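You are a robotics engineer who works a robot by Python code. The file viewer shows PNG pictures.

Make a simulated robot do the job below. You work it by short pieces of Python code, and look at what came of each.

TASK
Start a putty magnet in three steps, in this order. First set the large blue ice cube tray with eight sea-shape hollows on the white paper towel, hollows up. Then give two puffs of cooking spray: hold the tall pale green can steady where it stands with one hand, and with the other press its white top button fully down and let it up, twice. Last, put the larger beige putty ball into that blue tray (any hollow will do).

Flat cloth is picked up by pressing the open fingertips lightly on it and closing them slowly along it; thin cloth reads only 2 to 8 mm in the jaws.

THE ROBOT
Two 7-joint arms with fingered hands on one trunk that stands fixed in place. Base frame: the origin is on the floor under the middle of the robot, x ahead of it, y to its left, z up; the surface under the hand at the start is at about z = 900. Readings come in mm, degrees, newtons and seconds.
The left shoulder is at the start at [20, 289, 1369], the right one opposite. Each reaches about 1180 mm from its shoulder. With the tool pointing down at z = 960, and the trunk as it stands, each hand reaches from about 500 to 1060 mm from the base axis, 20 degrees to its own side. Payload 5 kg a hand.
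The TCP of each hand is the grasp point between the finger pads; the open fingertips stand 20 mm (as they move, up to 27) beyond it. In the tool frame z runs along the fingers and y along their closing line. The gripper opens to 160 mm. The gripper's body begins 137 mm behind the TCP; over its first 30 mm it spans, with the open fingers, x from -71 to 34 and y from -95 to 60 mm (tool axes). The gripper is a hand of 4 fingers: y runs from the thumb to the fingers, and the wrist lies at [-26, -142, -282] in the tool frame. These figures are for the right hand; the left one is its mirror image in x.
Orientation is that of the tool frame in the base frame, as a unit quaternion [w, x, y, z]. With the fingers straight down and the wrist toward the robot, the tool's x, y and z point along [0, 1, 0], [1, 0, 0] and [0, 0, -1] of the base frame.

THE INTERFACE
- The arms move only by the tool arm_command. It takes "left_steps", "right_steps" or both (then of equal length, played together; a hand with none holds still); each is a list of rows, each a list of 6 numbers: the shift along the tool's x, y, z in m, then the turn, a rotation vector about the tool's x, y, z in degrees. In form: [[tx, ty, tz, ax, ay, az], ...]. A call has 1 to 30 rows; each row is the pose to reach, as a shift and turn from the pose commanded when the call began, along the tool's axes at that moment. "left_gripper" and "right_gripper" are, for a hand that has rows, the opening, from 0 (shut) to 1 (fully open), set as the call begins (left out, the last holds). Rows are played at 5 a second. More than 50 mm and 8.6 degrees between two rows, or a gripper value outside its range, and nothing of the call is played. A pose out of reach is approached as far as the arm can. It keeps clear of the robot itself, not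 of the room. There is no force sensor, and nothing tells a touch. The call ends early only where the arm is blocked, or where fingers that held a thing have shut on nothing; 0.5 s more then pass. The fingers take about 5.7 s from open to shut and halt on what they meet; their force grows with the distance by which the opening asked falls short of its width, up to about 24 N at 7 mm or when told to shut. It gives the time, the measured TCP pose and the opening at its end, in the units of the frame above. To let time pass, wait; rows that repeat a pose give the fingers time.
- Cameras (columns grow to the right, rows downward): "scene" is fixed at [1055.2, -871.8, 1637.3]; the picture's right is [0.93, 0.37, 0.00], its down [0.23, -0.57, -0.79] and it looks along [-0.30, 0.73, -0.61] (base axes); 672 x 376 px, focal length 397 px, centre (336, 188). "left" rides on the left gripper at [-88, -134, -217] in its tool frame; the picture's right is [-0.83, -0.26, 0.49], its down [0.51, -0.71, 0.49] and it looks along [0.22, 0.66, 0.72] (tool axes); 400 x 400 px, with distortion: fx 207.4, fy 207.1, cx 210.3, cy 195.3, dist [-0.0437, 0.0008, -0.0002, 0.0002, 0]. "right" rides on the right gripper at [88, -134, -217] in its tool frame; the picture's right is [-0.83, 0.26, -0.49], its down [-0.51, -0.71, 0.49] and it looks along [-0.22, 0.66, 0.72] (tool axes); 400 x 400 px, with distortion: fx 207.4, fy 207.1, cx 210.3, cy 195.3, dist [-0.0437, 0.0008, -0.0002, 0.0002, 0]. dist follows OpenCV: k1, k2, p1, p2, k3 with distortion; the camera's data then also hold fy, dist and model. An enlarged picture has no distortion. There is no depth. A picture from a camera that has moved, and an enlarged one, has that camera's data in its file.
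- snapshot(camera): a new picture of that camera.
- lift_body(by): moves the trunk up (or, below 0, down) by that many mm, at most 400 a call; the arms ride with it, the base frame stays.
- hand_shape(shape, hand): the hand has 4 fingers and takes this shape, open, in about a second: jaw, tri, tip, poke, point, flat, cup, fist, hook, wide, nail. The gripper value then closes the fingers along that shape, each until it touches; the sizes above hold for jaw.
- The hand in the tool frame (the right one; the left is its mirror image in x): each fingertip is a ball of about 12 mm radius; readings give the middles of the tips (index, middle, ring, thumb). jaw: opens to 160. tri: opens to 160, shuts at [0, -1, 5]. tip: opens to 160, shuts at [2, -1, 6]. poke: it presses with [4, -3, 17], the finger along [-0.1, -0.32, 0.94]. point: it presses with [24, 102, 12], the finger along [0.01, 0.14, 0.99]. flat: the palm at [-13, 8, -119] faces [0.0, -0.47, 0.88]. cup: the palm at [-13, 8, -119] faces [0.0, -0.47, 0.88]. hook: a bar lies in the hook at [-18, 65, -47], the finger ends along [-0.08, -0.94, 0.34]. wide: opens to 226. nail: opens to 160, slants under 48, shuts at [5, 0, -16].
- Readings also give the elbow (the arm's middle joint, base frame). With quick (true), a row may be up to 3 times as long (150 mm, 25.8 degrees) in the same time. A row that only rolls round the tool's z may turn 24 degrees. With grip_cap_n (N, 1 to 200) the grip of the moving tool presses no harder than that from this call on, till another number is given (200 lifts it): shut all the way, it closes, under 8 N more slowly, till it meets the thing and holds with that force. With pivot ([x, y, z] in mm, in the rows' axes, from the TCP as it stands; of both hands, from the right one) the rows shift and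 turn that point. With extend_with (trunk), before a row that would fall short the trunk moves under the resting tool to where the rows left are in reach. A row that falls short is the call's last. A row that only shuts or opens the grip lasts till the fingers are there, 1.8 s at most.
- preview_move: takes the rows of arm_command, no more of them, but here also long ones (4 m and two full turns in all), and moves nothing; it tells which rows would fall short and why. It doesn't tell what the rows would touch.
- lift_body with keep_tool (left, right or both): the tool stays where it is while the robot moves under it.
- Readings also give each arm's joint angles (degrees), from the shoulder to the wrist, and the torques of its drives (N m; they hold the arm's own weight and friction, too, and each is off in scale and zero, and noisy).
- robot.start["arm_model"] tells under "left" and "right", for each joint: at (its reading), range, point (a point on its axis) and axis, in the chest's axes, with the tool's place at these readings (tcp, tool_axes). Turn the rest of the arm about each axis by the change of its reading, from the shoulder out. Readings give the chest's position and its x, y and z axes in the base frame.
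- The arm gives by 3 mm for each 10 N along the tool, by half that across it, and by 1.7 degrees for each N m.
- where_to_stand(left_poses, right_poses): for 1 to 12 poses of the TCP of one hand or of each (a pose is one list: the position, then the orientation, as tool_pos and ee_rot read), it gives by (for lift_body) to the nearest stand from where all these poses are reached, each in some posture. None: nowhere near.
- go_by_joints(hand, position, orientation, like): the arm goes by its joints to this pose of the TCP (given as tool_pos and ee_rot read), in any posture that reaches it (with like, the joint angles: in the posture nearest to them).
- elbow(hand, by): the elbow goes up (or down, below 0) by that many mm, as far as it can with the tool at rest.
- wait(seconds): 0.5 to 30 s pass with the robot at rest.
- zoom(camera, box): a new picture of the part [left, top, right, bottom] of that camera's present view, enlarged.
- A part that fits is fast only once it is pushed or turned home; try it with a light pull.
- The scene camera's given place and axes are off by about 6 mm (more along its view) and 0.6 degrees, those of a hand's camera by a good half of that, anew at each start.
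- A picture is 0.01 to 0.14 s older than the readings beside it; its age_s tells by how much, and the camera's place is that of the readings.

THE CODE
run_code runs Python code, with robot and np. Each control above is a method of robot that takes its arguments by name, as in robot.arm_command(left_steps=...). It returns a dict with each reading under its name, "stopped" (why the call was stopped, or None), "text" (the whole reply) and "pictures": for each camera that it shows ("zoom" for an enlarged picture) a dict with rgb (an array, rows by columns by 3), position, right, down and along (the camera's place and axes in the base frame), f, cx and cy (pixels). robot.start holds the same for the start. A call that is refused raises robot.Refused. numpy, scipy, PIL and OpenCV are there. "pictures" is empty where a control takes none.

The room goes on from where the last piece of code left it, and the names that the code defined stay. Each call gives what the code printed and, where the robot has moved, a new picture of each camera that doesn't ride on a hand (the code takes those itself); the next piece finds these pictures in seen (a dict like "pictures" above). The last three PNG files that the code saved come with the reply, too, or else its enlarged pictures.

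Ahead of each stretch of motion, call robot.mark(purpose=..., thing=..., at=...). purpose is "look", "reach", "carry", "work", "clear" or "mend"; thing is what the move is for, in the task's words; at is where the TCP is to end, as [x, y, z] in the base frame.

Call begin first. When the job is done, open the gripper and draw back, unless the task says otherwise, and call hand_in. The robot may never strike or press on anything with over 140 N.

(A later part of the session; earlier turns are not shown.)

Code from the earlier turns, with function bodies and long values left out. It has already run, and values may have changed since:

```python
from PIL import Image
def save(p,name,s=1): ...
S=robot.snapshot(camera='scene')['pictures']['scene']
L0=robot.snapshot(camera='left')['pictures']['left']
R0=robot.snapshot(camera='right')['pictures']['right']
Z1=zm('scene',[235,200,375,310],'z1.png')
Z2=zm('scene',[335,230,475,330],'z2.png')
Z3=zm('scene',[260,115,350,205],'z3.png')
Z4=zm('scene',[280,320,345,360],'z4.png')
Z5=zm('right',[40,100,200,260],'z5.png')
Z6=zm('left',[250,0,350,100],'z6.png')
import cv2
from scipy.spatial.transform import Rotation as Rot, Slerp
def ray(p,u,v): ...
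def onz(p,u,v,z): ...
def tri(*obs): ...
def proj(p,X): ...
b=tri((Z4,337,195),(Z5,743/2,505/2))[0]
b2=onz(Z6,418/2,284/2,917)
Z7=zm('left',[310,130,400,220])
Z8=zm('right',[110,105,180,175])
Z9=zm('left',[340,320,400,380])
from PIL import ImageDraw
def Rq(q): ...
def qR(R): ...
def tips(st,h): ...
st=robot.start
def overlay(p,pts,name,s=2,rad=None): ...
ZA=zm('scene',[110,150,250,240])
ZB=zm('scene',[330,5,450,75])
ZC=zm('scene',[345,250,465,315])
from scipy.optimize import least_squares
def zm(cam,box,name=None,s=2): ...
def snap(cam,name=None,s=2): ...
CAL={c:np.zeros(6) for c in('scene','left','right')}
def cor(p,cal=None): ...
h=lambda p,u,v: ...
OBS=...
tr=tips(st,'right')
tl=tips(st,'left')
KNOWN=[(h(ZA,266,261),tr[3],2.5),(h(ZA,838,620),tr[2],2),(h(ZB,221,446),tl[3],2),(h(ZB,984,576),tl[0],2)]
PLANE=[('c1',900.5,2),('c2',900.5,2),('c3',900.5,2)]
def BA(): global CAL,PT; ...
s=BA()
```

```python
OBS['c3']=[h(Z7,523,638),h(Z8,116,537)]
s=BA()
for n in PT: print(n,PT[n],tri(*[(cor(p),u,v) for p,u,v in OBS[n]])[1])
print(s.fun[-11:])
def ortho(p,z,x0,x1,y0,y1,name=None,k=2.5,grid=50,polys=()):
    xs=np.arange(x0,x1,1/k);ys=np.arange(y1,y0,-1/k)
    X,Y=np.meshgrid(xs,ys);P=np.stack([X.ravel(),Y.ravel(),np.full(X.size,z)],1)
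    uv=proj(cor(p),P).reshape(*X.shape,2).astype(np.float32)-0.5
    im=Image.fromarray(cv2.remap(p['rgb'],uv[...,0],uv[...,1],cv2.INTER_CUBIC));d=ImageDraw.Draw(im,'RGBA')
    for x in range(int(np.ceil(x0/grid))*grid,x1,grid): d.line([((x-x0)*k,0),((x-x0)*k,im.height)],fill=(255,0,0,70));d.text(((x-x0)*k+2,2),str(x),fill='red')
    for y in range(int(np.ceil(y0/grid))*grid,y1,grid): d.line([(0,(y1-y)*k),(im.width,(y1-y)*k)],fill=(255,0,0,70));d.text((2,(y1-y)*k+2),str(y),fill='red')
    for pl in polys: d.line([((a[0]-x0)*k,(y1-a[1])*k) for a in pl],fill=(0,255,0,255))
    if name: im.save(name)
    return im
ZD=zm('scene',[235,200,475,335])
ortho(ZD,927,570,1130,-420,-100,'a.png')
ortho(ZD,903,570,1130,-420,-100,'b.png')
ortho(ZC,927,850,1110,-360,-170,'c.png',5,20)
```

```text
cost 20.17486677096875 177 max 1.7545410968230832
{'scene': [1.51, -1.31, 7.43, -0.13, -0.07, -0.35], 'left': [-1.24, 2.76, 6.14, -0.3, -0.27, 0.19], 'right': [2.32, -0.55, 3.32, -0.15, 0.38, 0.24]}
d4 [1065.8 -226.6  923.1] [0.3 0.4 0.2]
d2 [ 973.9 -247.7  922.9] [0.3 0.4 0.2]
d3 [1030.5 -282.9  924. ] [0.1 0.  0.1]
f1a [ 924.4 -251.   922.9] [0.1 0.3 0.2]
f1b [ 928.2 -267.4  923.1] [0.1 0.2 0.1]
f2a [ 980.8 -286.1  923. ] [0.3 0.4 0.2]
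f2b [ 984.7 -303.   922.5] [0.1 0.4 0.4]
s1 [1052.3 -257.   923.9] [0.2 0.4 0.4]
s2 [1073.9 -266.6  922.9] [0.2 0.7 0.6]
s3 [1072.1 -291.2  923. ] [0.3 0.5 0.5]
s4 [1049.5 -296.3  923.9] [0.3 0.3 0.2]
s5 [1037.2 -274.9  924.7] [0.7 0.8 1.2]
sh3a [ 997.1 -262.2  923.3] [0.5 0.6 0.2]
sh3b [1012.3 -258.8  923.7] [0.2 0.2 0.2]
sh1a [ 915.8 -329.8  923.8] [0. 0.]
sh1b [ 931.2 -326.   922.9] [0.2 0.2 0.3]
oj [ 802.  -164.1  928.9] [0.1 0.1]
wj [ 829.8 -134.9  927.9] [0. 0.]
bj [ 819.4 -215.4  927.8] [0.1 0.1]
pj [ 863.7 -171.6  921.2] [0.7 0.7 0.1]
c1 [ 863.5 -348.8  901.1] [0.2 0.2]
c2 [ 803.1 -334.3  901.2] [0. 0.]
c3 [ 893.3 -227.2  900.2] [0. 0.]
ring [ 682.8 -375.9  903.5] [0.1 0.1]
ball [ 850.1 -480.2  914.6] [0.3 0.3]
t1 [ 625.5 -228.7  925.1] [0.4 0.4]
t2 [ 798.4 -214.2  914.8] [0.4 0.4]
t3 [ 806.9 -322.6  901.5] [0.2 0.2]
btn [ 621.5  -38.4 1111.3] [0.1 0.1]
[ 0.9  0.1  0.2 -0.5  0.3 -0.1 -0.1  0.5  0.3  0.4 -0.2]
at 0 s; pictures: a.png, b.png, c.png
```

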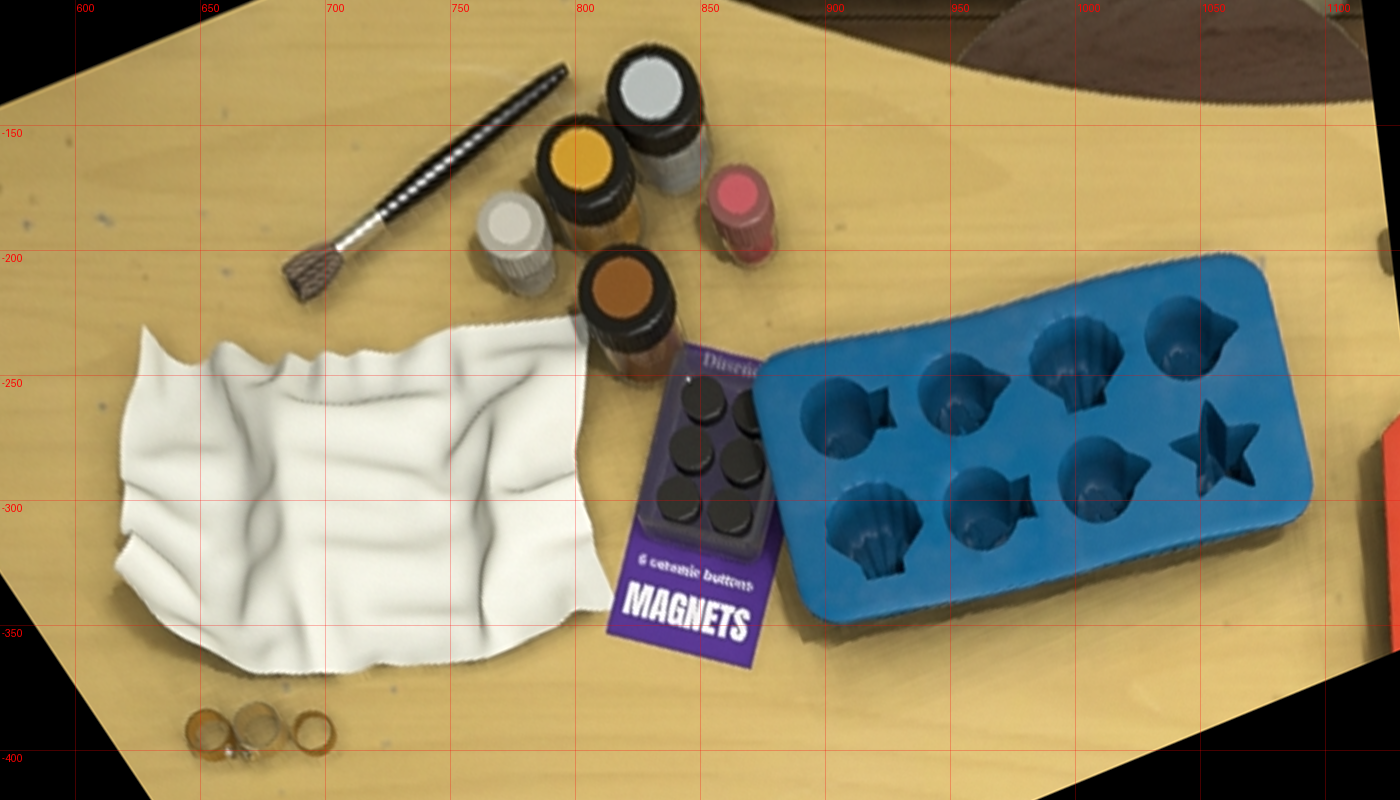

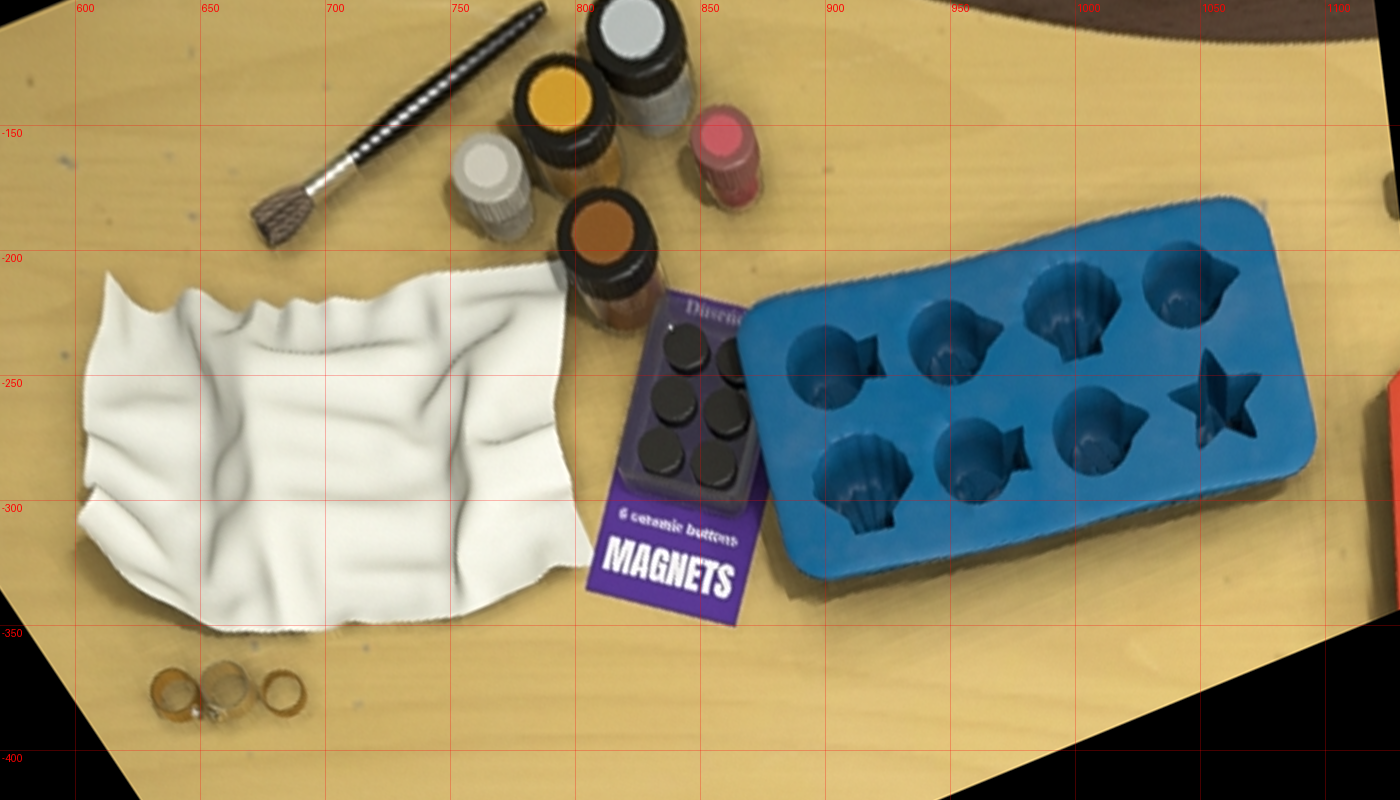

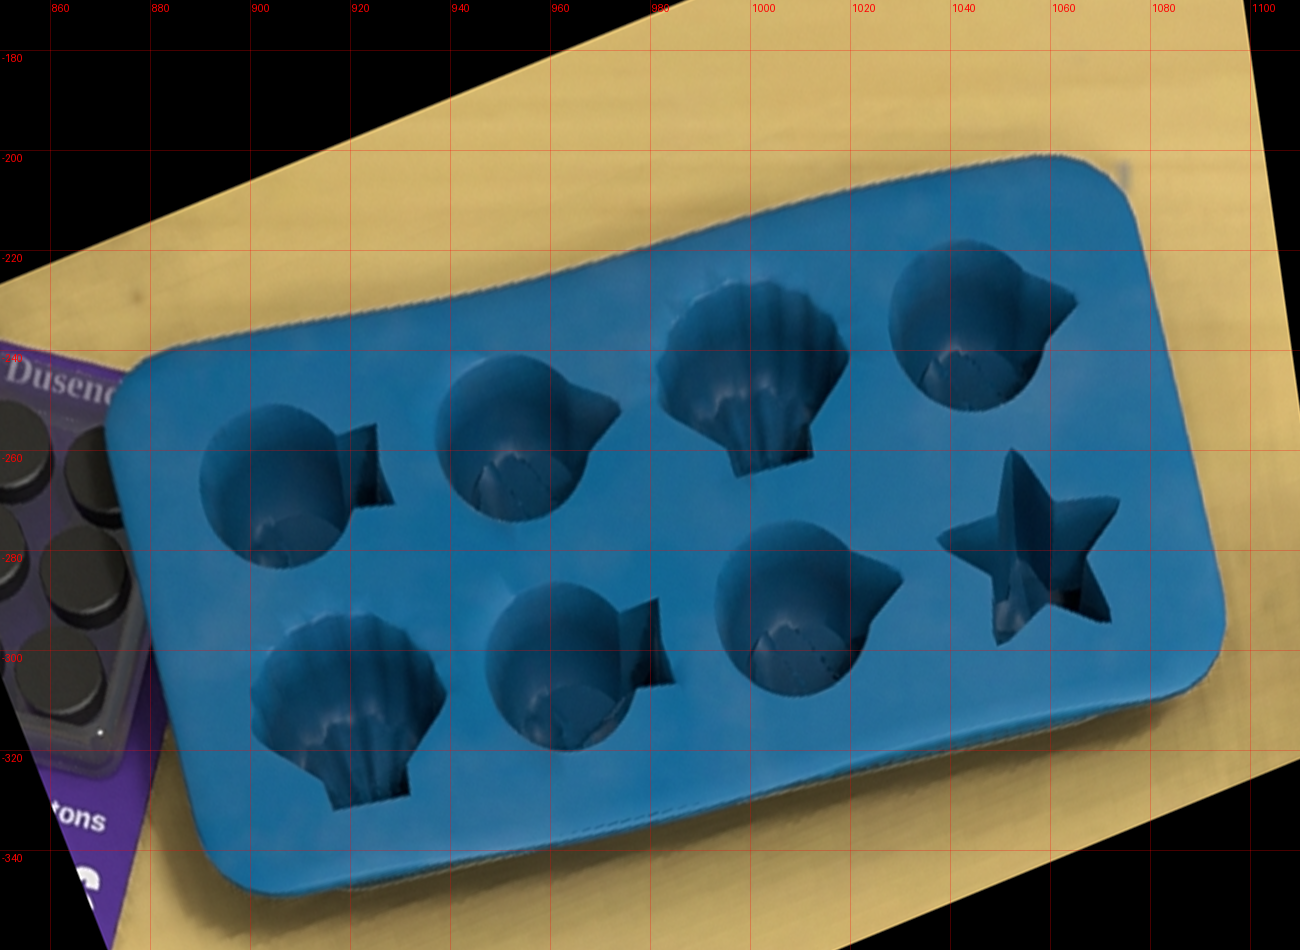

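```python
ang=np.radians(12.5)
def frame(y,z):
    z=np.array(z,float);z/=np.linalg.norm(z);y=np.array(y,float);y-=z*(y@z);y/=np.linalg.norm(y)
    return Rot.from_matrix(np.stack([np.cross(y,z),y,z],1))
RD=frame([1,0,0],[0,0,-1])
def Rz(a): return Rot.from_euler('z',a,degrees=True)
def trayR(yaw,th,roll):
    a=np.array([np.cos(np.radians(yaw)),np.sin(np.radians(yaw)),0]);n=np.array([-a[1],a[0],0])
    R=frame(-n,np.sin(np.radians(th))*a-np.cos(np.radians(th))*np.array([0,0,1]))
    return Rot.from_rotvec(-np.radians(roll)*a)*R
tp=np.array([[11,67,9],[-19,67,9],[-48,68,3],[0,-68,7]])
for th,roll in((6,0),(9,1),(12,2),(15,3),(18,4)):
    R=trayR(12.5,th,roll);P=np.array([982,-272,925.])
    print(th,roll,R.apply(tp)[:,2],'wrist',P+R.apply([-26,-142,-282]))
    r=robot.where_to_stand(right_poses=[list(P)+qR(R)]);print(r['text'])
AM=robot.start['arm_model']
def fk(hand,q,chest=None):
    m=AM[hand];R=Rot.identity();t=np.zeros(3);pts=[]
    for i in range(7):
        p=np.array(m['point'][i]);ax=np.array(m['axis'][i]);ax/=np.linalg.norm(ax)
        pts.append(R.apply(p)+t)
        Ri=Rot.from_rotvec(ax*np.radians(q[i]-m['at'][i]))
        t=t+R.apply(p-Ri.apply(p));R=R*Ri
    return R.apply(m['tcp'])+t,R*Rot.from_matrix(np.array(m['tool_axes']).T),np.array(pts)
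for q4 in (2,10,15,20,30,40):
    q=list(AM['right']['at']);q[3]=q4;pts=fk('right',q)[2];print(q4,np.linalg.norm(pts[5]-pts[1]))
```

```text
6 0 [ -7.8 -10.9  -8.   -7. ] wrist [ 897.2 -145.3 1202.7]
by: None
9 1 [ -6.  -10.7  -9.3  -8.1] wrist [ 882.1 -143.8 1196.9]
by: None
12 2 [ -4.2 -10.4 -10.5  -9.2] wrist [ 867.2 -142.4 1190.3]
by: None
15 3 [ -2.3 -10.1 -11.7 -10.3] wrist [ 852.5 -141.2 1182.9]
by: None
18 4 [ -0.5  -9.7 -12.9 -11.4] wrist [ 838.2 -140.2 1174.6]
by: None
2 861.1979072668033
10 862.8850041662039
15 861.8077081169009
20 859.0925265016111
30 848.7724037357254
40 832.0035704823207
at 0 s; pictures: scene
```

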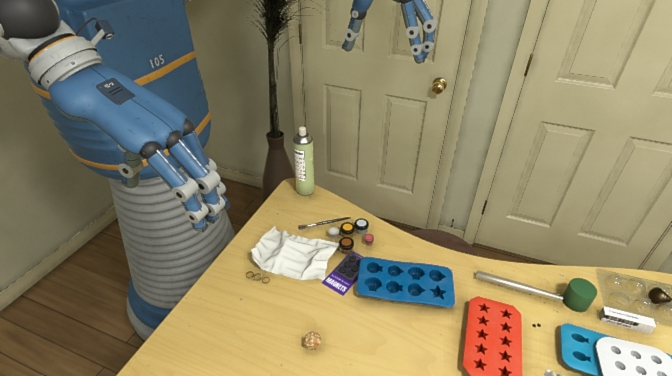

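```python
def row(P0,R0,P,R):
    return list(R0.inv().apply(np.array(P)-P0)/1000)+list(np.degrees((R0.inv()*R).as_rotvec()))
CUR={hh:(np.array(st[hh+'_tool_pos']),Rq(st[hh+'_ee_rot'])) for hh in('left','right')}
P=np.array([982,-272,925.])
for th,roll in((12,2),(18,4),(25,4),(30,0),(40,0)):
    R=trayR(12.5,th,roll)
    r=robot.where_to_stand(right_poses=[list(P)+qR(R)]);print(th,roll,r['text'],P+R.apply([-26,-142,-282]))
    print('   ',robot.preview_move(right_steps=[row(*CUR['right'],P,R)])['text'])
for th in (30,40,50):
    R=trayR(12.5,th,0)*Rz(180)
    r=robot.where_to_stand(right_poses=[list(P)+qR(R)]);print('nonflip',th,r['text'],P+R.apply([-26,-142,-282]))
for x in (940,960,980,1000,1020,1040):
    print(x,robot.where_to_stand(right_poses=[[x,-272,925]+qR(RD)])['text'])
```

```text
12 2 by: None [ 867.2 -142.4 1190.3]
    right hand would fall short: row 1 (row 1: the arm is stretched; short by 10.0 mm and 2.0 degrees; the last pose is in reach with the trunk moved by -100.0 mm; with extend_with the robot looks for a place from which the rows are in reach)
right fingertips at the last pose, as now bent (base frame): [[1012.0, -357.0, 928.0], [984.0, -365.0, 921.0], [955.0, -372.0, 921.0], [961.0, -180.0, 921.0]]
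18 4 by: None [ 838.2 -140.2 1174.6]
    every row is in reach
right fingertips at the last pose, as now bent (base frame): [[1012.0, -357.0, 933.0], [985.0, -365.0, 922.0], [957.0, -373.0, 919.0], [962.0, -180.0, 918.0]]
25 4 by: -200.0 [ 808.3 -147.9 1159.1]
    every row is in reach
right fingertips at the last pose, as now bent (base frame): [[1012.0, -357.0, 934.0], [987.0, -365.0, 921.0], [959.0, -372.0, 914.0], [962.0, -180.0, 918.0]]
30 0 by: -200.0 [ 791.6 -168.8 1156.2]
    every row is in reach
right fingertips at the last pose, as now bent (base frame): [[1012.0, -357.0, 929.0], [988.0, -364.0, 913.0], [960.0, -371.0, 904.0], [962.0, -180.0, 925.0]]
40 0 by: -200.0 [ 754.9 -176.9 1124.3]
    every row is in reach
right fingertips at the last pose, as now bent (base frame): [[1012.0, -357.0, 931.0], [990.0, -363.0, 911.0], [965.0, -370.0, 897.0], [963.0, -180.0, 925.0]]
nonflip 30 by: None [ 897.1 -436.3 1182.2]
nonflip 40 by: None [ 855.2 -445.6 1157.7]
nonflip 50 by: -200.0 [ 818.1 -453.8 1126.2]
940 by: -100.0
960 by: -100.0
980 by: -200.0
1000 by: None
1020 by: None
1040 by: None
at 0 s; pictures: scene
```

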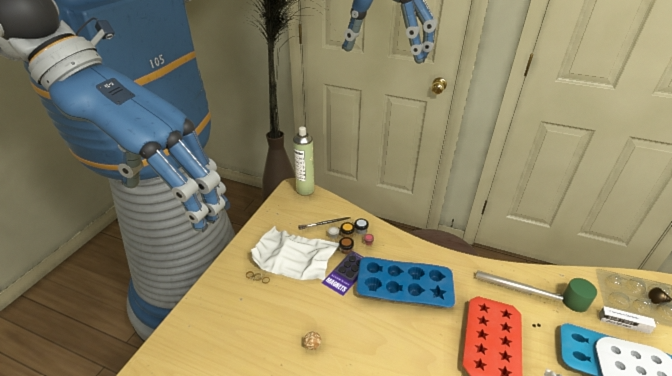

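```python
from scipy.interpolate import CubicSpline, PchipInterpolator
def sync(r,hands=('left','right')):
    global st
    st=r
    for hh in hands: CUR[hh]=(np.array(r[hh+'_tool_pos']),Rq(r[hh+'_ee_rot']))
def show(r,hands=('right',)):
    print('t',r['time_s'],'stopped',r['stopped'],'chest',r.get('chest position'))
    for hh in hands:
        print(hh,r[hh+'_tool_pos'],r[hh+'_ee_rot'],'gap',r[hh+'_finger_gap'],'err',np.array(r[hh+'_tool_pos'])-CUR[hh][0],np.round(np.degrees((Rq(r[hh+'_ee_rot'])*CUR[hh][1].inv()).as_rotvec()),2).tolist())
        print('  tips',r[hh+'_fingertips'],'\n  base',tips(r,hh).round(1).tolist());print('  q',r[hh+'_joint angles'],'elbow',r[hh+'_elbow'],'\n  tq',r[hh+'_joint torques'])
def bez(C,t):
    C=[np.array(c,float) for c in C]
    while len(C)>1: C=[(1-t)*a+t*b for a,b in zip(C,C[1:])]
    return C[0]
def ease(n,f=0.25):
    t=(np.arange(n)+.5)/n;v=np.minimum(1,np.minimum(t,1-t)/f);return np.cumsum(v)/v.sum()
def path(hand,ctrl,R1=None,n=None,v=40,w=7.5,rspan=(0,1),start=None):
    P0,R0=start or CUR[hand];R1=R0 if R1 is None else R1
    ts=np.linspace(0,1,200);pts=np.array([bez([P0]+list(ctrl),t) for t in ts])
    L=np.r_[0,np.cumsum(np.linalg.norm(np.diff(pts,axis=0),axis=1))]+ts*1e-6
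    rv=(R1*R0.inv()).as_rotvec();A=np.degrees(np.linalg.norm(rv))
    if n is None: n=max(2,int(np.ceil(max(L[-1]/v,A/w/(rspan[1]-rspan[0]))/0.75)))
    out=[]
    for s_ in ease(n):
        P=np.array([np.interp(s_*L[-1],L,pts[:,i]) for i in range(3)])
        k=np.clip((s_-rspan[0])/(rspan[1]-rspan[0]),0,1)
        out.append((P,Rot.from_rotvec(rv*k)*R0))
    return out
def play(left=None,right=None,preview=False,**kw):
    global st
    ps={k:list(v) for k,v in(('left',left),('right',right)) if v}
    n=max(len(v) for v in ps.values())
    for k,v in ps.items():
        v+= [v[-1]]*(n-len(v));kw[k+'_steps']=[[float(x) for x in row(*CUR[k],P,R)] for P,R in v]
    if preview:
        r=robot.preview_move(**{k:v for k,v in kw.items() if k.endswith('_steps')});print(n,'rows:',r['text']);return r
    r=robot.arm_command(**kw);st=r
    for k,v in ps.items(): CUR[k]=v[-1]
    show(r,tuple(ps))
    if r['stopped']: print(r['text'])
    return r
print('wall',onz(cor(S),440,238,0),onz(cor(S),600,262,0),onz(cor(S),240,185,0))
RT=trayR(12.5,14,2.5)
a_=np.array([np.cos(ang),np.sin(ang),0]);n_=np.array([-a_[1],a_[0],0])
TC=np.array([982,-272,923.3])
PRE=TC-2*a_+[0,0,55]
robot.mark(purpose='reach',thing='large blue ice cube tray',at=list(PRE))
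r=robot.lift_body(by=-120);sync(r);show(r,('left','right'))
pa=path('right',[PRE+[-60,-15,70],PRE],RT)
pv=play(right=pa,preview=True)
if 'every row is in reach' in pv['text']:
    r=play(right=pa,right_gripper=0.86)
    R1=snap('right','r.png');Zs=zm('scene',[320,190,500,320],'a.png')
```

```text
wall [997.3 875.1  -0. ] [1833.9 1024.4    0. ] [-345.3  861.1    0. ]
t 2.0 stopped None chest [8.3, -3.0, 1248.0]
left [793.0, 83.2, 1183.7] [-0.001, 0.707, 0.707, -0.001] gap 159.6 err [0. 0. 0.] [0.0, 0.0, 0.0]
  tips [[-11.7, 91.1, 4.7], [19.1, 92.5, 6.0], [48.5, 93.2, -0.1], [-0.1, -92.8, 3.0]] 
  base [[884.1, 71.5, 1178.7], [885.5, 102.3, 1177.4], [886.2, 131.7, 1183.5], [700.2, 83.1, 1181.0]]
  q [133.1, 18.1, 53.7, 84.5, 100.3, 56.4, -118.4] elbow [350.5, 399.1, 1529.1] 
  tq [45.42, -4.49, 26.16, -26.51, -2.49, -2.29, 0.51]
right [589.6, -472.1, 1084.2] [0.0, 0.707, 0.707, 0.0] gap 159.4 err [0. 0. 0.] [0.0, 0.0, 0.0]
  tips [[10.0, 91.2, 5.5], [-18.7, 91.4, 5.8], [-47.7, 92.6, -0.6], [0.2, -93.1, 3.5]] 
  base [[680.8, -462.1, 1078.7], [681.0, -490.8, 1078.4], [682.2, -519.8, 1084.8], [496.5, -471.9, 1080.7]]
  q [169.6, 23.1, -16.3, 121.4, -20.7, -7.4, -7.3] elbow [125.9, -472.9, 1644.9] 
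  tq [26.81, -14.63, 12.98, -13.83, 0.58, 2.21, 0.4]
16 rows: every row is in reach
right fingertips at the last pose, as now bent (base frame): [[1011.0, -358.0, 981.0], [983.0, -365.0, 973.0], [954.0, -373.0, 972.0], [960.0, -181.0, 973.0]]
t 6.0 stopped None chest [12.3, 0.2, 1248.0]
right [981.9, -270.1, 978.0] [0.008, 0.987, 0.109, 0.122] gap 137.1 err [ 1.9  2.3 -0.3] [0.04, 0.18, -0.2]
  tips [[10.9, 81.4, 6.4], [-18.6, 81.1, 6.0], [-47.4, 82.0, 0.1], [-0.4, -82.6, 5.3]] 
  base [[1011.1, -347.1, 977.8], [983.0, -353.2, 971.2], [954.5, -360.4, 970.1], [965.2, -189.5, 969.3]]
  q [106.0, -17.8, -24.0, 36.1, -13.8, -58.9, 101.6] elbow [441.1, -166.6, 1336.7] 
  tq [52.95, 5.3, -12.34, -14.48, -2.25, 0.06, 0.2]
at 6 s; pictures: scene, r.png, a.png
```

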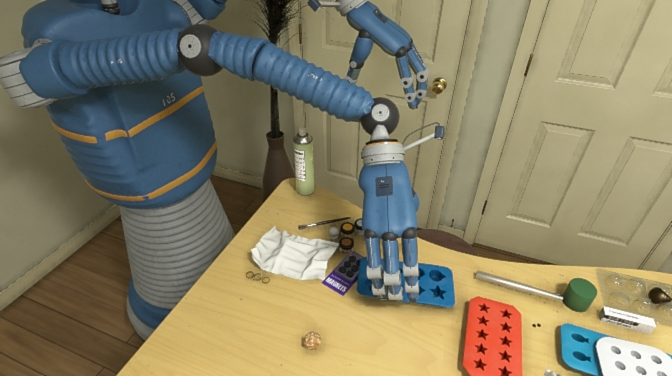

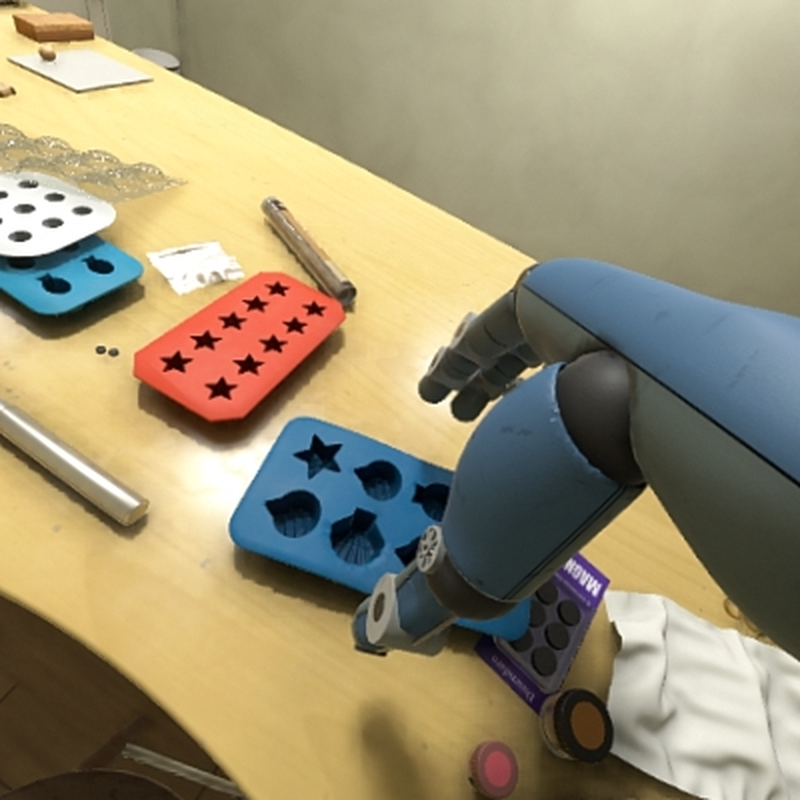

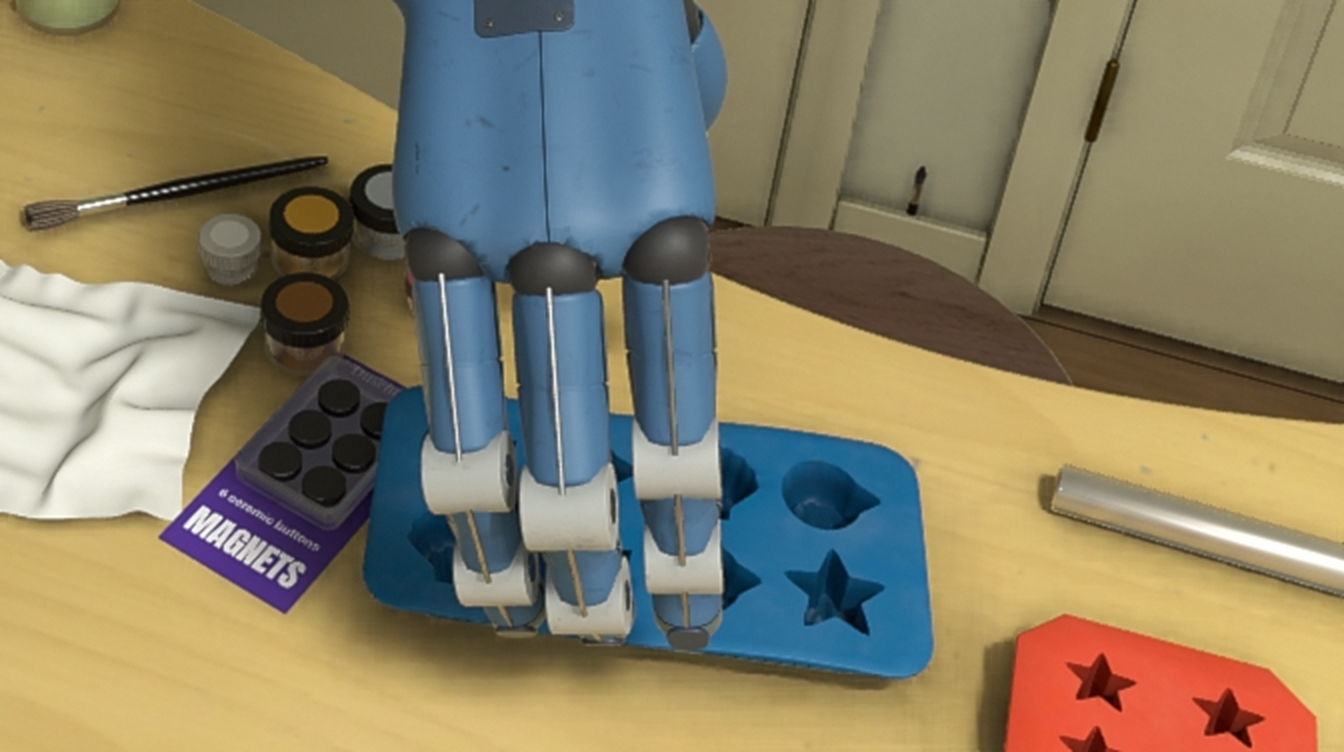

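```python
ZE=zm('right',[110,200,230,320]);overlay(cor(ZE),[PT[n] for n in PT if n[0] in 'dfs'],'a.png')
ZF=zm('right',[225,265,360,400]);overlay(cor(ZF),[PT[n] for n in ('c1','c2','c3','bj','pj','t2','t3')],'b.png')
L1=snap('left','l.png')
print({n:(2*proj(cor(ZE),PT[n])[0]).round(0).tolist() for n in PT if n[0] in 'dfs'})
print({n:(2*proj(cor(ZF),PT[n])[0]).round(0).tolist() for n in ('c1','c2','c3','bj','pj','t2','t3')})
```

```text
{'d4': [140.0, 321.0], 'd2': [563.0, 476.0], 'd3': [432.0, 214.0], 'f1a': [770.0, 591.0], 'f1b': [784.0, 513.0], 'f2a': [618.0, 319.0], 'f2b': [636.0, 258.0], 's1': [286.0, 247.0], 's2': [233.0, 168.0], 's3': [306.0, 101.0], 's4': [397.0, 133.0], 's5': [389.0, 222.0], 'sh3a': [507.0, 362.0], 'sh3b': [441.0, 337.0], 'sh1a': [921.0, 322.0], 'sh1b': [861.0, 302.0]}
{'c1': [269.0, -12.0], 'c2': [430.0, 130.0], 'c3': [56.0, 316.0], 'bj': [372.0, 539.0], 'pj': [123.0, 660.0], 't2': [420.0, 600.0], 't3': [414.0, 158.0]}
at 6 s; pictures: a.png, b.png, l.png
```

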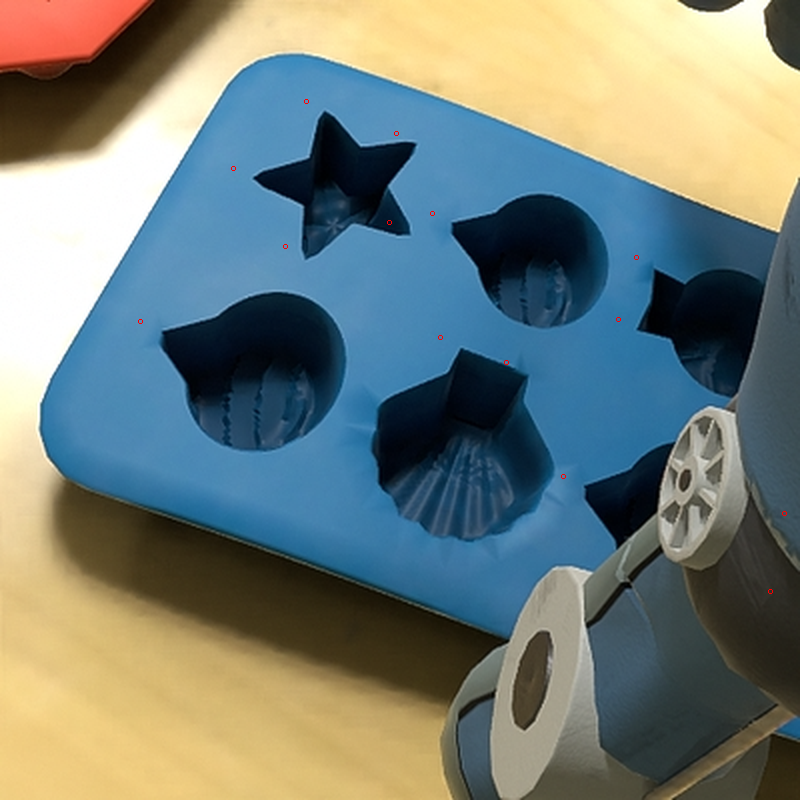

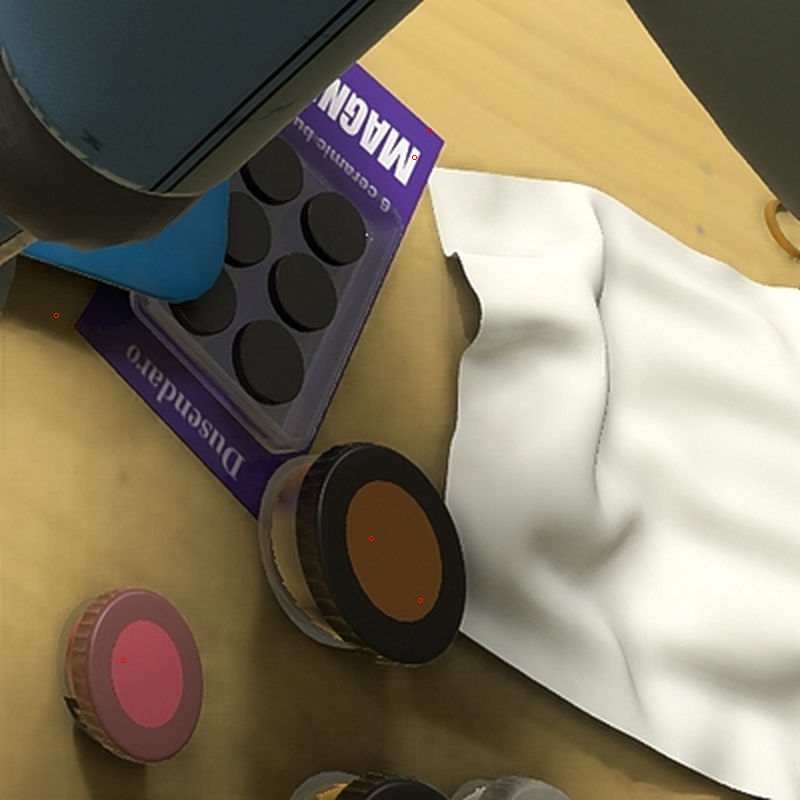

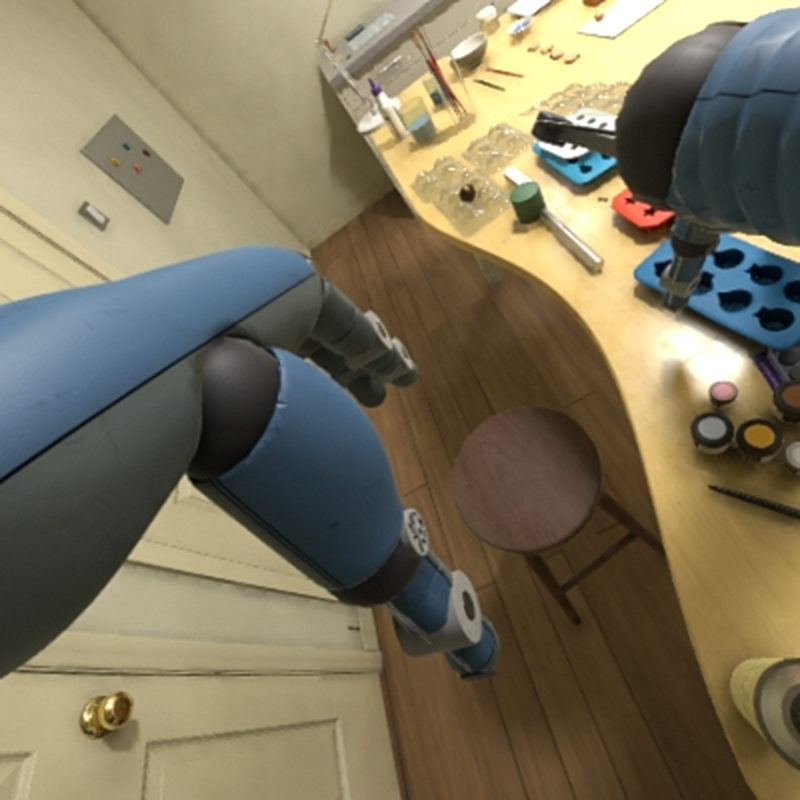

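```python
for n,uv in dict(d4=(161,333),d2=(584,486),d3=(452,223),f2a=(638,330),f2b=(655,267),s1=(305,259),s2=(253,178),s3=(325,110),s4=(416,143),s5=(411,235),sh3a=(528,373),sh3b=(461,347)).items(): OBS[n].append(h(ZE,*uv))
for n,uv in dict(c2=(445,140),c3=(74,326),bj=(394,551),pj=(146,673),t3=(430,168)).items(): OBS[n].append(h(ZF,*uv))
s=BA()
for n in PT: print(n,PT[n],tri(*[(cor(p),u,v) for p,u,v in OBS[n]])[1])
print(s.fun[-11:])
tr=tips(st,'right')
ZG=zm('right',[165,275,235,345]);overlay(cor(ZG),tr,'a.png',2,12)
ZH=zm('right',[200,160,260,220]);overlay(cor(ZH),tr,'b.png',2,12)
ZI=zm('left',[315,105,400,190]);overlay(cor(ZI),tr,'c.png',2,12)
print({n:(2*proj(cor(ZI),PT[n])[0]).round(0).tolist() for n in PT if n[0] in 'dfs'})
```

```text
cost 23.658112120856092 211 max 1.831375258737991
{'scene': [0.91, 0.06, 11.75, 0.02, -0.11, -0.26], 'left': [-0.92, 3.72, 6.39, -0.38, -0.23, 0.29], 'right': [-0.11, -0.68, 3.44, -0.23, 0.34, 0.29]}
d4 [1062.7 -225.3  923.1] [0.4 0.4 0.2 0.1]
d2 [ 971.1 -246.4  923.1] [0.3 0.3 0.3 0.2]
d3 [1027.5 -281.6  924.1] [0.1 0.1 0.2 0.2]
f1a [ 921.7 -249.6  923.1] [0.1 0.3 0.2]
f1b [ 925.5 -265.9  923.3] [0.2 0.2 0. ]
f2a [ 977.8 -284.6  923. ] [0.4 0.4 0.3 0.1]
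f2b [ 981.7 -301.5  922.5] [0.1 0.4 0.5 0.1]
s1 [1049.2 -255.6  923.7] [0.2 0.4 0.4 0.3]
s2 [1070.7 -265.3  922.8] [0.1 0.7 0.5 0.1]
s3 [1068.9 -289.9  922.9] [0.3 0.4 0.6 0.2]
s4 [1046.3 -294.9  923.9] [0.3 0.3 0.2 0.1]
s5 [1033.9 -273.5  924.7] [0.9 0.6 1.3 0.5]
sh3a [ 994.1 -260.9  923.4] [0.5 0.6 0.2 0. ]
sh3b [1009.3 -257.4  923.7] [0.2 0.2 0.3 0.2]
sh1a [ 913.1 -328.   923.8] [0. 0.]
sh1b [ 928.4 -324.3  923. ] [0.3 0.1 0.4]
oj [ 799.7 -162.9  929.5] [0.1 0.1]
wj [ 827.5 -133.8  928.5] [0.1 0.1]
bj [ 817.  -214.   928.3] [0.1 0.1 0.1]
pj [ 861.3 -170.3  921.6] [0.6 0.7 0.1 0.1]
c1 [ 860.9 -346.9  901.2] [0.2 0.2]
c2 [ 800.7 -332.2  901.3] [0.2 0.3 0.3]
c3 [ 890.7 -225.8  900.4] [0.1 0.  0.1]
ring [ 680.8 -373.8  904.1] [0. 0.]
ball [ 847.6 -477.9  914.5] [0.3 0.3]
t1 [ 623.8 -227.2  926. ] [0.4 0.4]
t2 [ 796.1 -212.8  915.3] [0.4 0.4]
t3 [ 804.5 -320.5  901.6] [0.3 0.4 0.3]
btn [ 620.3  -37.5 1111.8] [0.1 0.1]
[ 0.5  0.6  0.   0.1  0.7  0.   0.7  0.3  0.4  0.4 -0.1]
{'d4': [117.0, 269.0], 'd2': [404.0, 395.0], 'd3': [381.0, 215.0], 'f1a': [561.0, 495.0], 'f1b': [614.0, 450.0], 'f2a': [527.0, 301.0], 'f2b': [579.0, 259.0], 's1': [242.0, 232.0], 's2': [225.0, 181.0], 's3': [308.0, 135.0], 's4': [379.0, 158.0], 's5': [338.0, 219.0], 'sh3a': [395.0, 319.0], 'sh3b': [344.0, 297.0], 'sh1a': [920.0, 335.0], 'sh1b': [846.0, 312.0]}
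at 6 s; pictures: a.png, b.png, c.png
```

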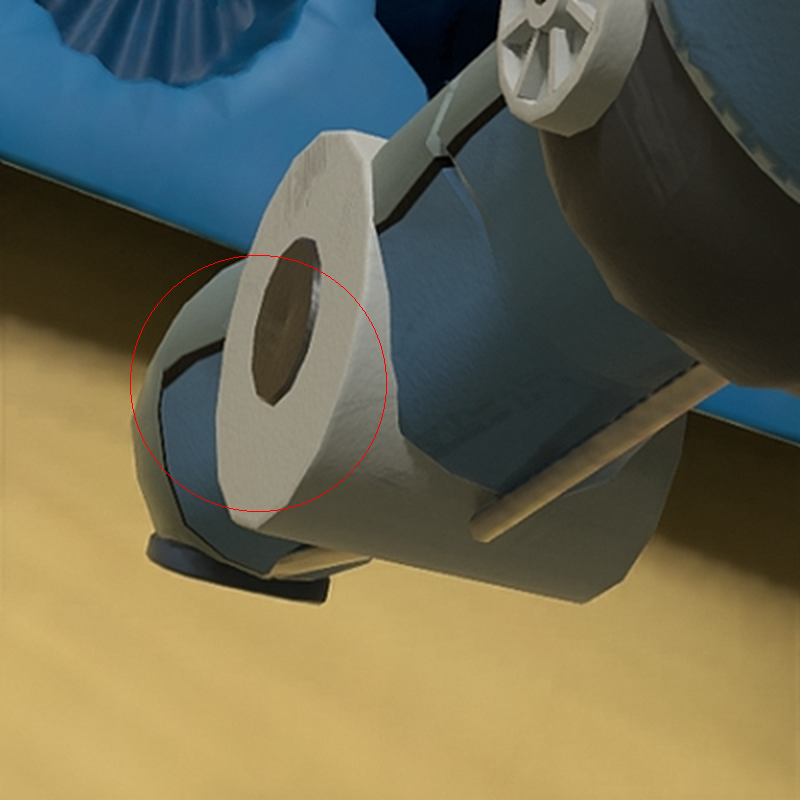

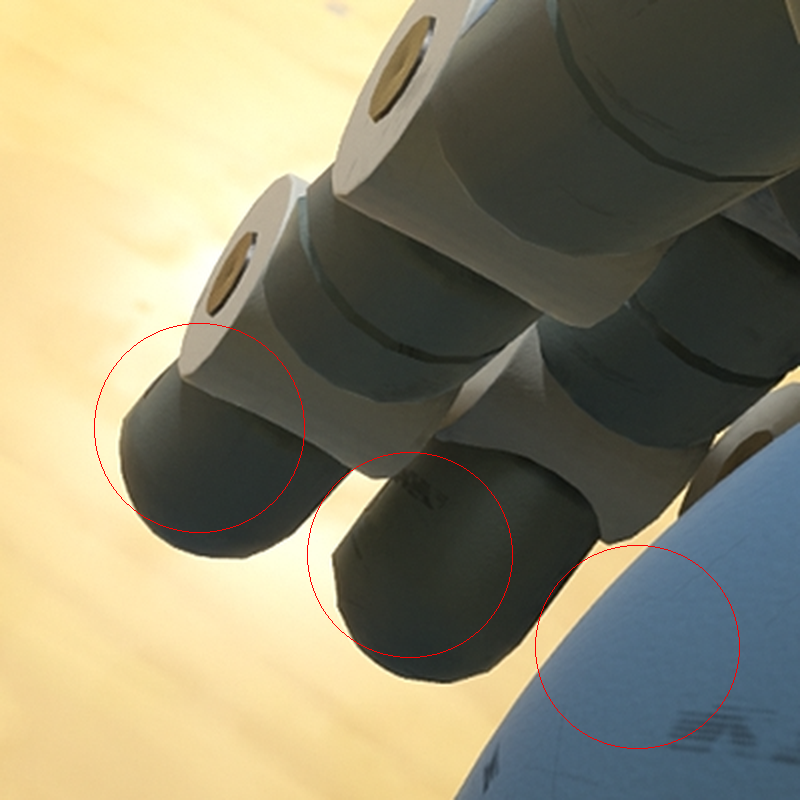

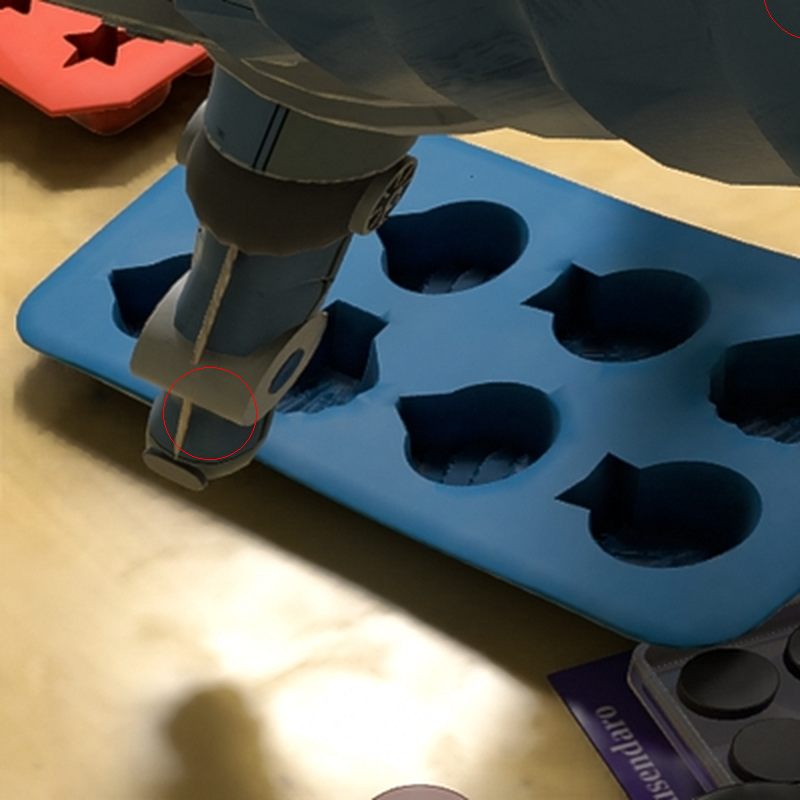

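```python
KNOWN+= [(h(ZH,225,455),tr[0],1.2),(h(ZH,440,580),tr[1],1.2)]
for n,uv in dict(d4=(110,268),d2=(397,397),f1a=(554,497),f1b=(609,452),f2a=(521,303),f2b=(572,261),sh3a=(389,321)).items(): OBS[n].append(h(ZI,*uv))
PLANE=[('c1',900.5,5),('c2',900.5,5),('c3',900.5,5)]
s=BA()
for n in ('d4','f1a','sh1b','s3','c1','c2','c3','bj','ball','btn'): print(n,PT[n],tri(*[(cor(p),u,v) for p,u,v in OBS[n]])[1])
print(s.fun[-15:])
zt=np.mean([PT[n][2] for n in PT if n[0] in 'dfs'])
ed=dict(far=[(300,90),(450,116),(600,137),(750,151),(900,165),(1050,186)],near=[(250,527),(450,560),(650,587),(850,613),(1050,640)],l=[(163,180),(147,300),(133,420)],r=[(1208,300),(1221,430),(1233,560)])
E={k:np.array([onz(cor(ZC),u/2,v/2,zt-0.5) for u,v in v_]) for k,v_ in ed.items()}
for k in E: print(k,(E[k]-TC)@a_,(E[k]-TC)@n_)
print(zt,[( (t-TC)@a_,(t-TC)@n_) for t in tr])
```

```text
cost 37.70019233484764 229 max 2.816633131677995
{'scene': [0.03, -0.69, 11.15, 0.0, 0.04, -0.37], 'left': [0.14, 2.24, 4.53, -0.2, -0.53, 0.55], 'right': [-3.1, -1.47, 2.66, -0.16, 0.62, 0.36]}
d4 [1064.7 -224.8  924.5] [0.6 0.2 0.5 0.2 0.9]
f1a [ 923.5 -248.7  923.6] [0.1 0.3 0.2 0.3]
sh1b [ 930.  -323.7  923.6] [0.3 0.2 0.5]
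s3 [1070.6 -289.5  924.1] [0.4 0.4 0.6 0.1]
c1 [ 862.6 -346.2  901.7] [0.1 0.1]
c2 [ 802.2 -331.4  901.8] [0.2 0.2 0.2]
c3 [ 892.7 -225.1  900.7] [0.1 0.1 0.1]
bj [ 818.7 -213.   928.5] [0.2 0.2 0.1]
ball [ 849.2 -477.2  914.8] [0.4 0.4]
btn [ 621.5  -37.1 1112.1] [0.2 0.2]
[ 0.   0.5 -0.4  0.1  0.2  0.3  0.1  0.9 -1.3 -1.6 -1.8 -1.5  0.2  0.3  0. ]
far [-81.  -49.1 -17.7  13.5  44.4  75.1] [59.3 57.5 57.1 58.7 60.2 59.8]
near [-79.5 -41.   -3.1  34.3  71.4] [-54.2 -55.2 -54.8 -54.2 -53.8]
l [-106.6 -105.9 -104.8] [ 29.5  -2.5 -32.8]
r [105.6 106.2 106.5] [ 34.6   1.8 -29.3]
924.2818484255848 [(np.float64(12.156590076804477), np.float64(-79.6430145719073)), (np.float64(-16.583457840895917), np.float64(-79.52992128127867)), (np.float64(-45.961839757479396), np.float64(-80.38039999583769)), (np.float64(1.465842317200702), np.float64(84.17716548744195))]
at 6 s; pictures: none, as the robot has not moved
```

```python
RT=trayR(12.5,12.5,1.5)
G=np.array([979.6,-272.9,924.8])
robot.mark(purpose='reach',thing='large blue ice cube tray',at=[981.5,-270.6,924.5])
pa=path('right',[G],RT,n=5)
pv=play(right=pa,preview=True)
if 'every row is in reach' in pv['text']:
    r=play(right=pa)
    if not r['stopped']:
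        r=play(right=[CUR['right']],right_gripper=0.0,grip_cap_n=16)
    R2=zm('right',[90,140,300,350],'r.png');Zs=zm('scene',[330,230,480,320],'a.png');zm('left',[315,105,400,190],'l.png')
```

```text
5 rows: every row is in reach
right fingertips at the last pose, as now bent (base frame): [[1008.0, -348.0, 925.0], [980.0, -355.0, 918.0], [951.0, -362.0, 918.0], [962.0, -191.0, 919.0]]
t 7.5 stopped None chest [12.3, -0.3, 1248.0]
right [982.5, -275.2, 925.8] [0.007, 0.988, 0.108, 0.108] gap 137.9 err [ 2.9 -2.3  1. ] [-0.67, 0.11, -0.26]
  tips [[10.9, 81.4, 6.4], [-19.4, 82.9, 6.1], [-47.6, 83.7, 0.7], [-0.4, -82.6, 5.3]] 
  base [[1011.5, -352.3, 924.9], [982.9, -360.3, 918.8], [955.0, -367.2, 918.1], [965.7, -194.6, 917.5]]
  q [99.4, -16.0, -24.9, 29.0, -14.4, -61.2, 101.9] elbow [452.5, -180.8, 1289.7] 
  tq [52.12, 0.51, -7.02, -13.9, -1.06, 0.31, 0.34]
t 13.4 stopped None chest [12.4, 0.1, 1248.0]
right [981.1, -271.8, 923.5] [0.003, 0.988, 0.108, 0.109] gap 102.7 err [ 1.5  1.1 -1.3] [-0.2, 0.05, -0.21]
  tips [[11.7, 69.9, 6.7], [-18.8, 76.6, 5.5], [-49.5, 81.4, 0.2], [-0.2, -51.1, 4.5]] 
  base [[1008.6, -337.4, 921.5], [980.7, -350.5, 916.4], [951.3, -361.9, 915.1], [971.0, -221.9, 917.6]]
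  q [100.1, -16.4, -24.6, 30.7, -14.1, -60.1, 102.2] elbow [453.7, -177.7, 1295.2] 
  tq [52.53, 2.82, -9.54, -13.91, -1.7, -0.22, 0.25]
at 15 s; pictures: scene, r.png, a.png, l.png
```

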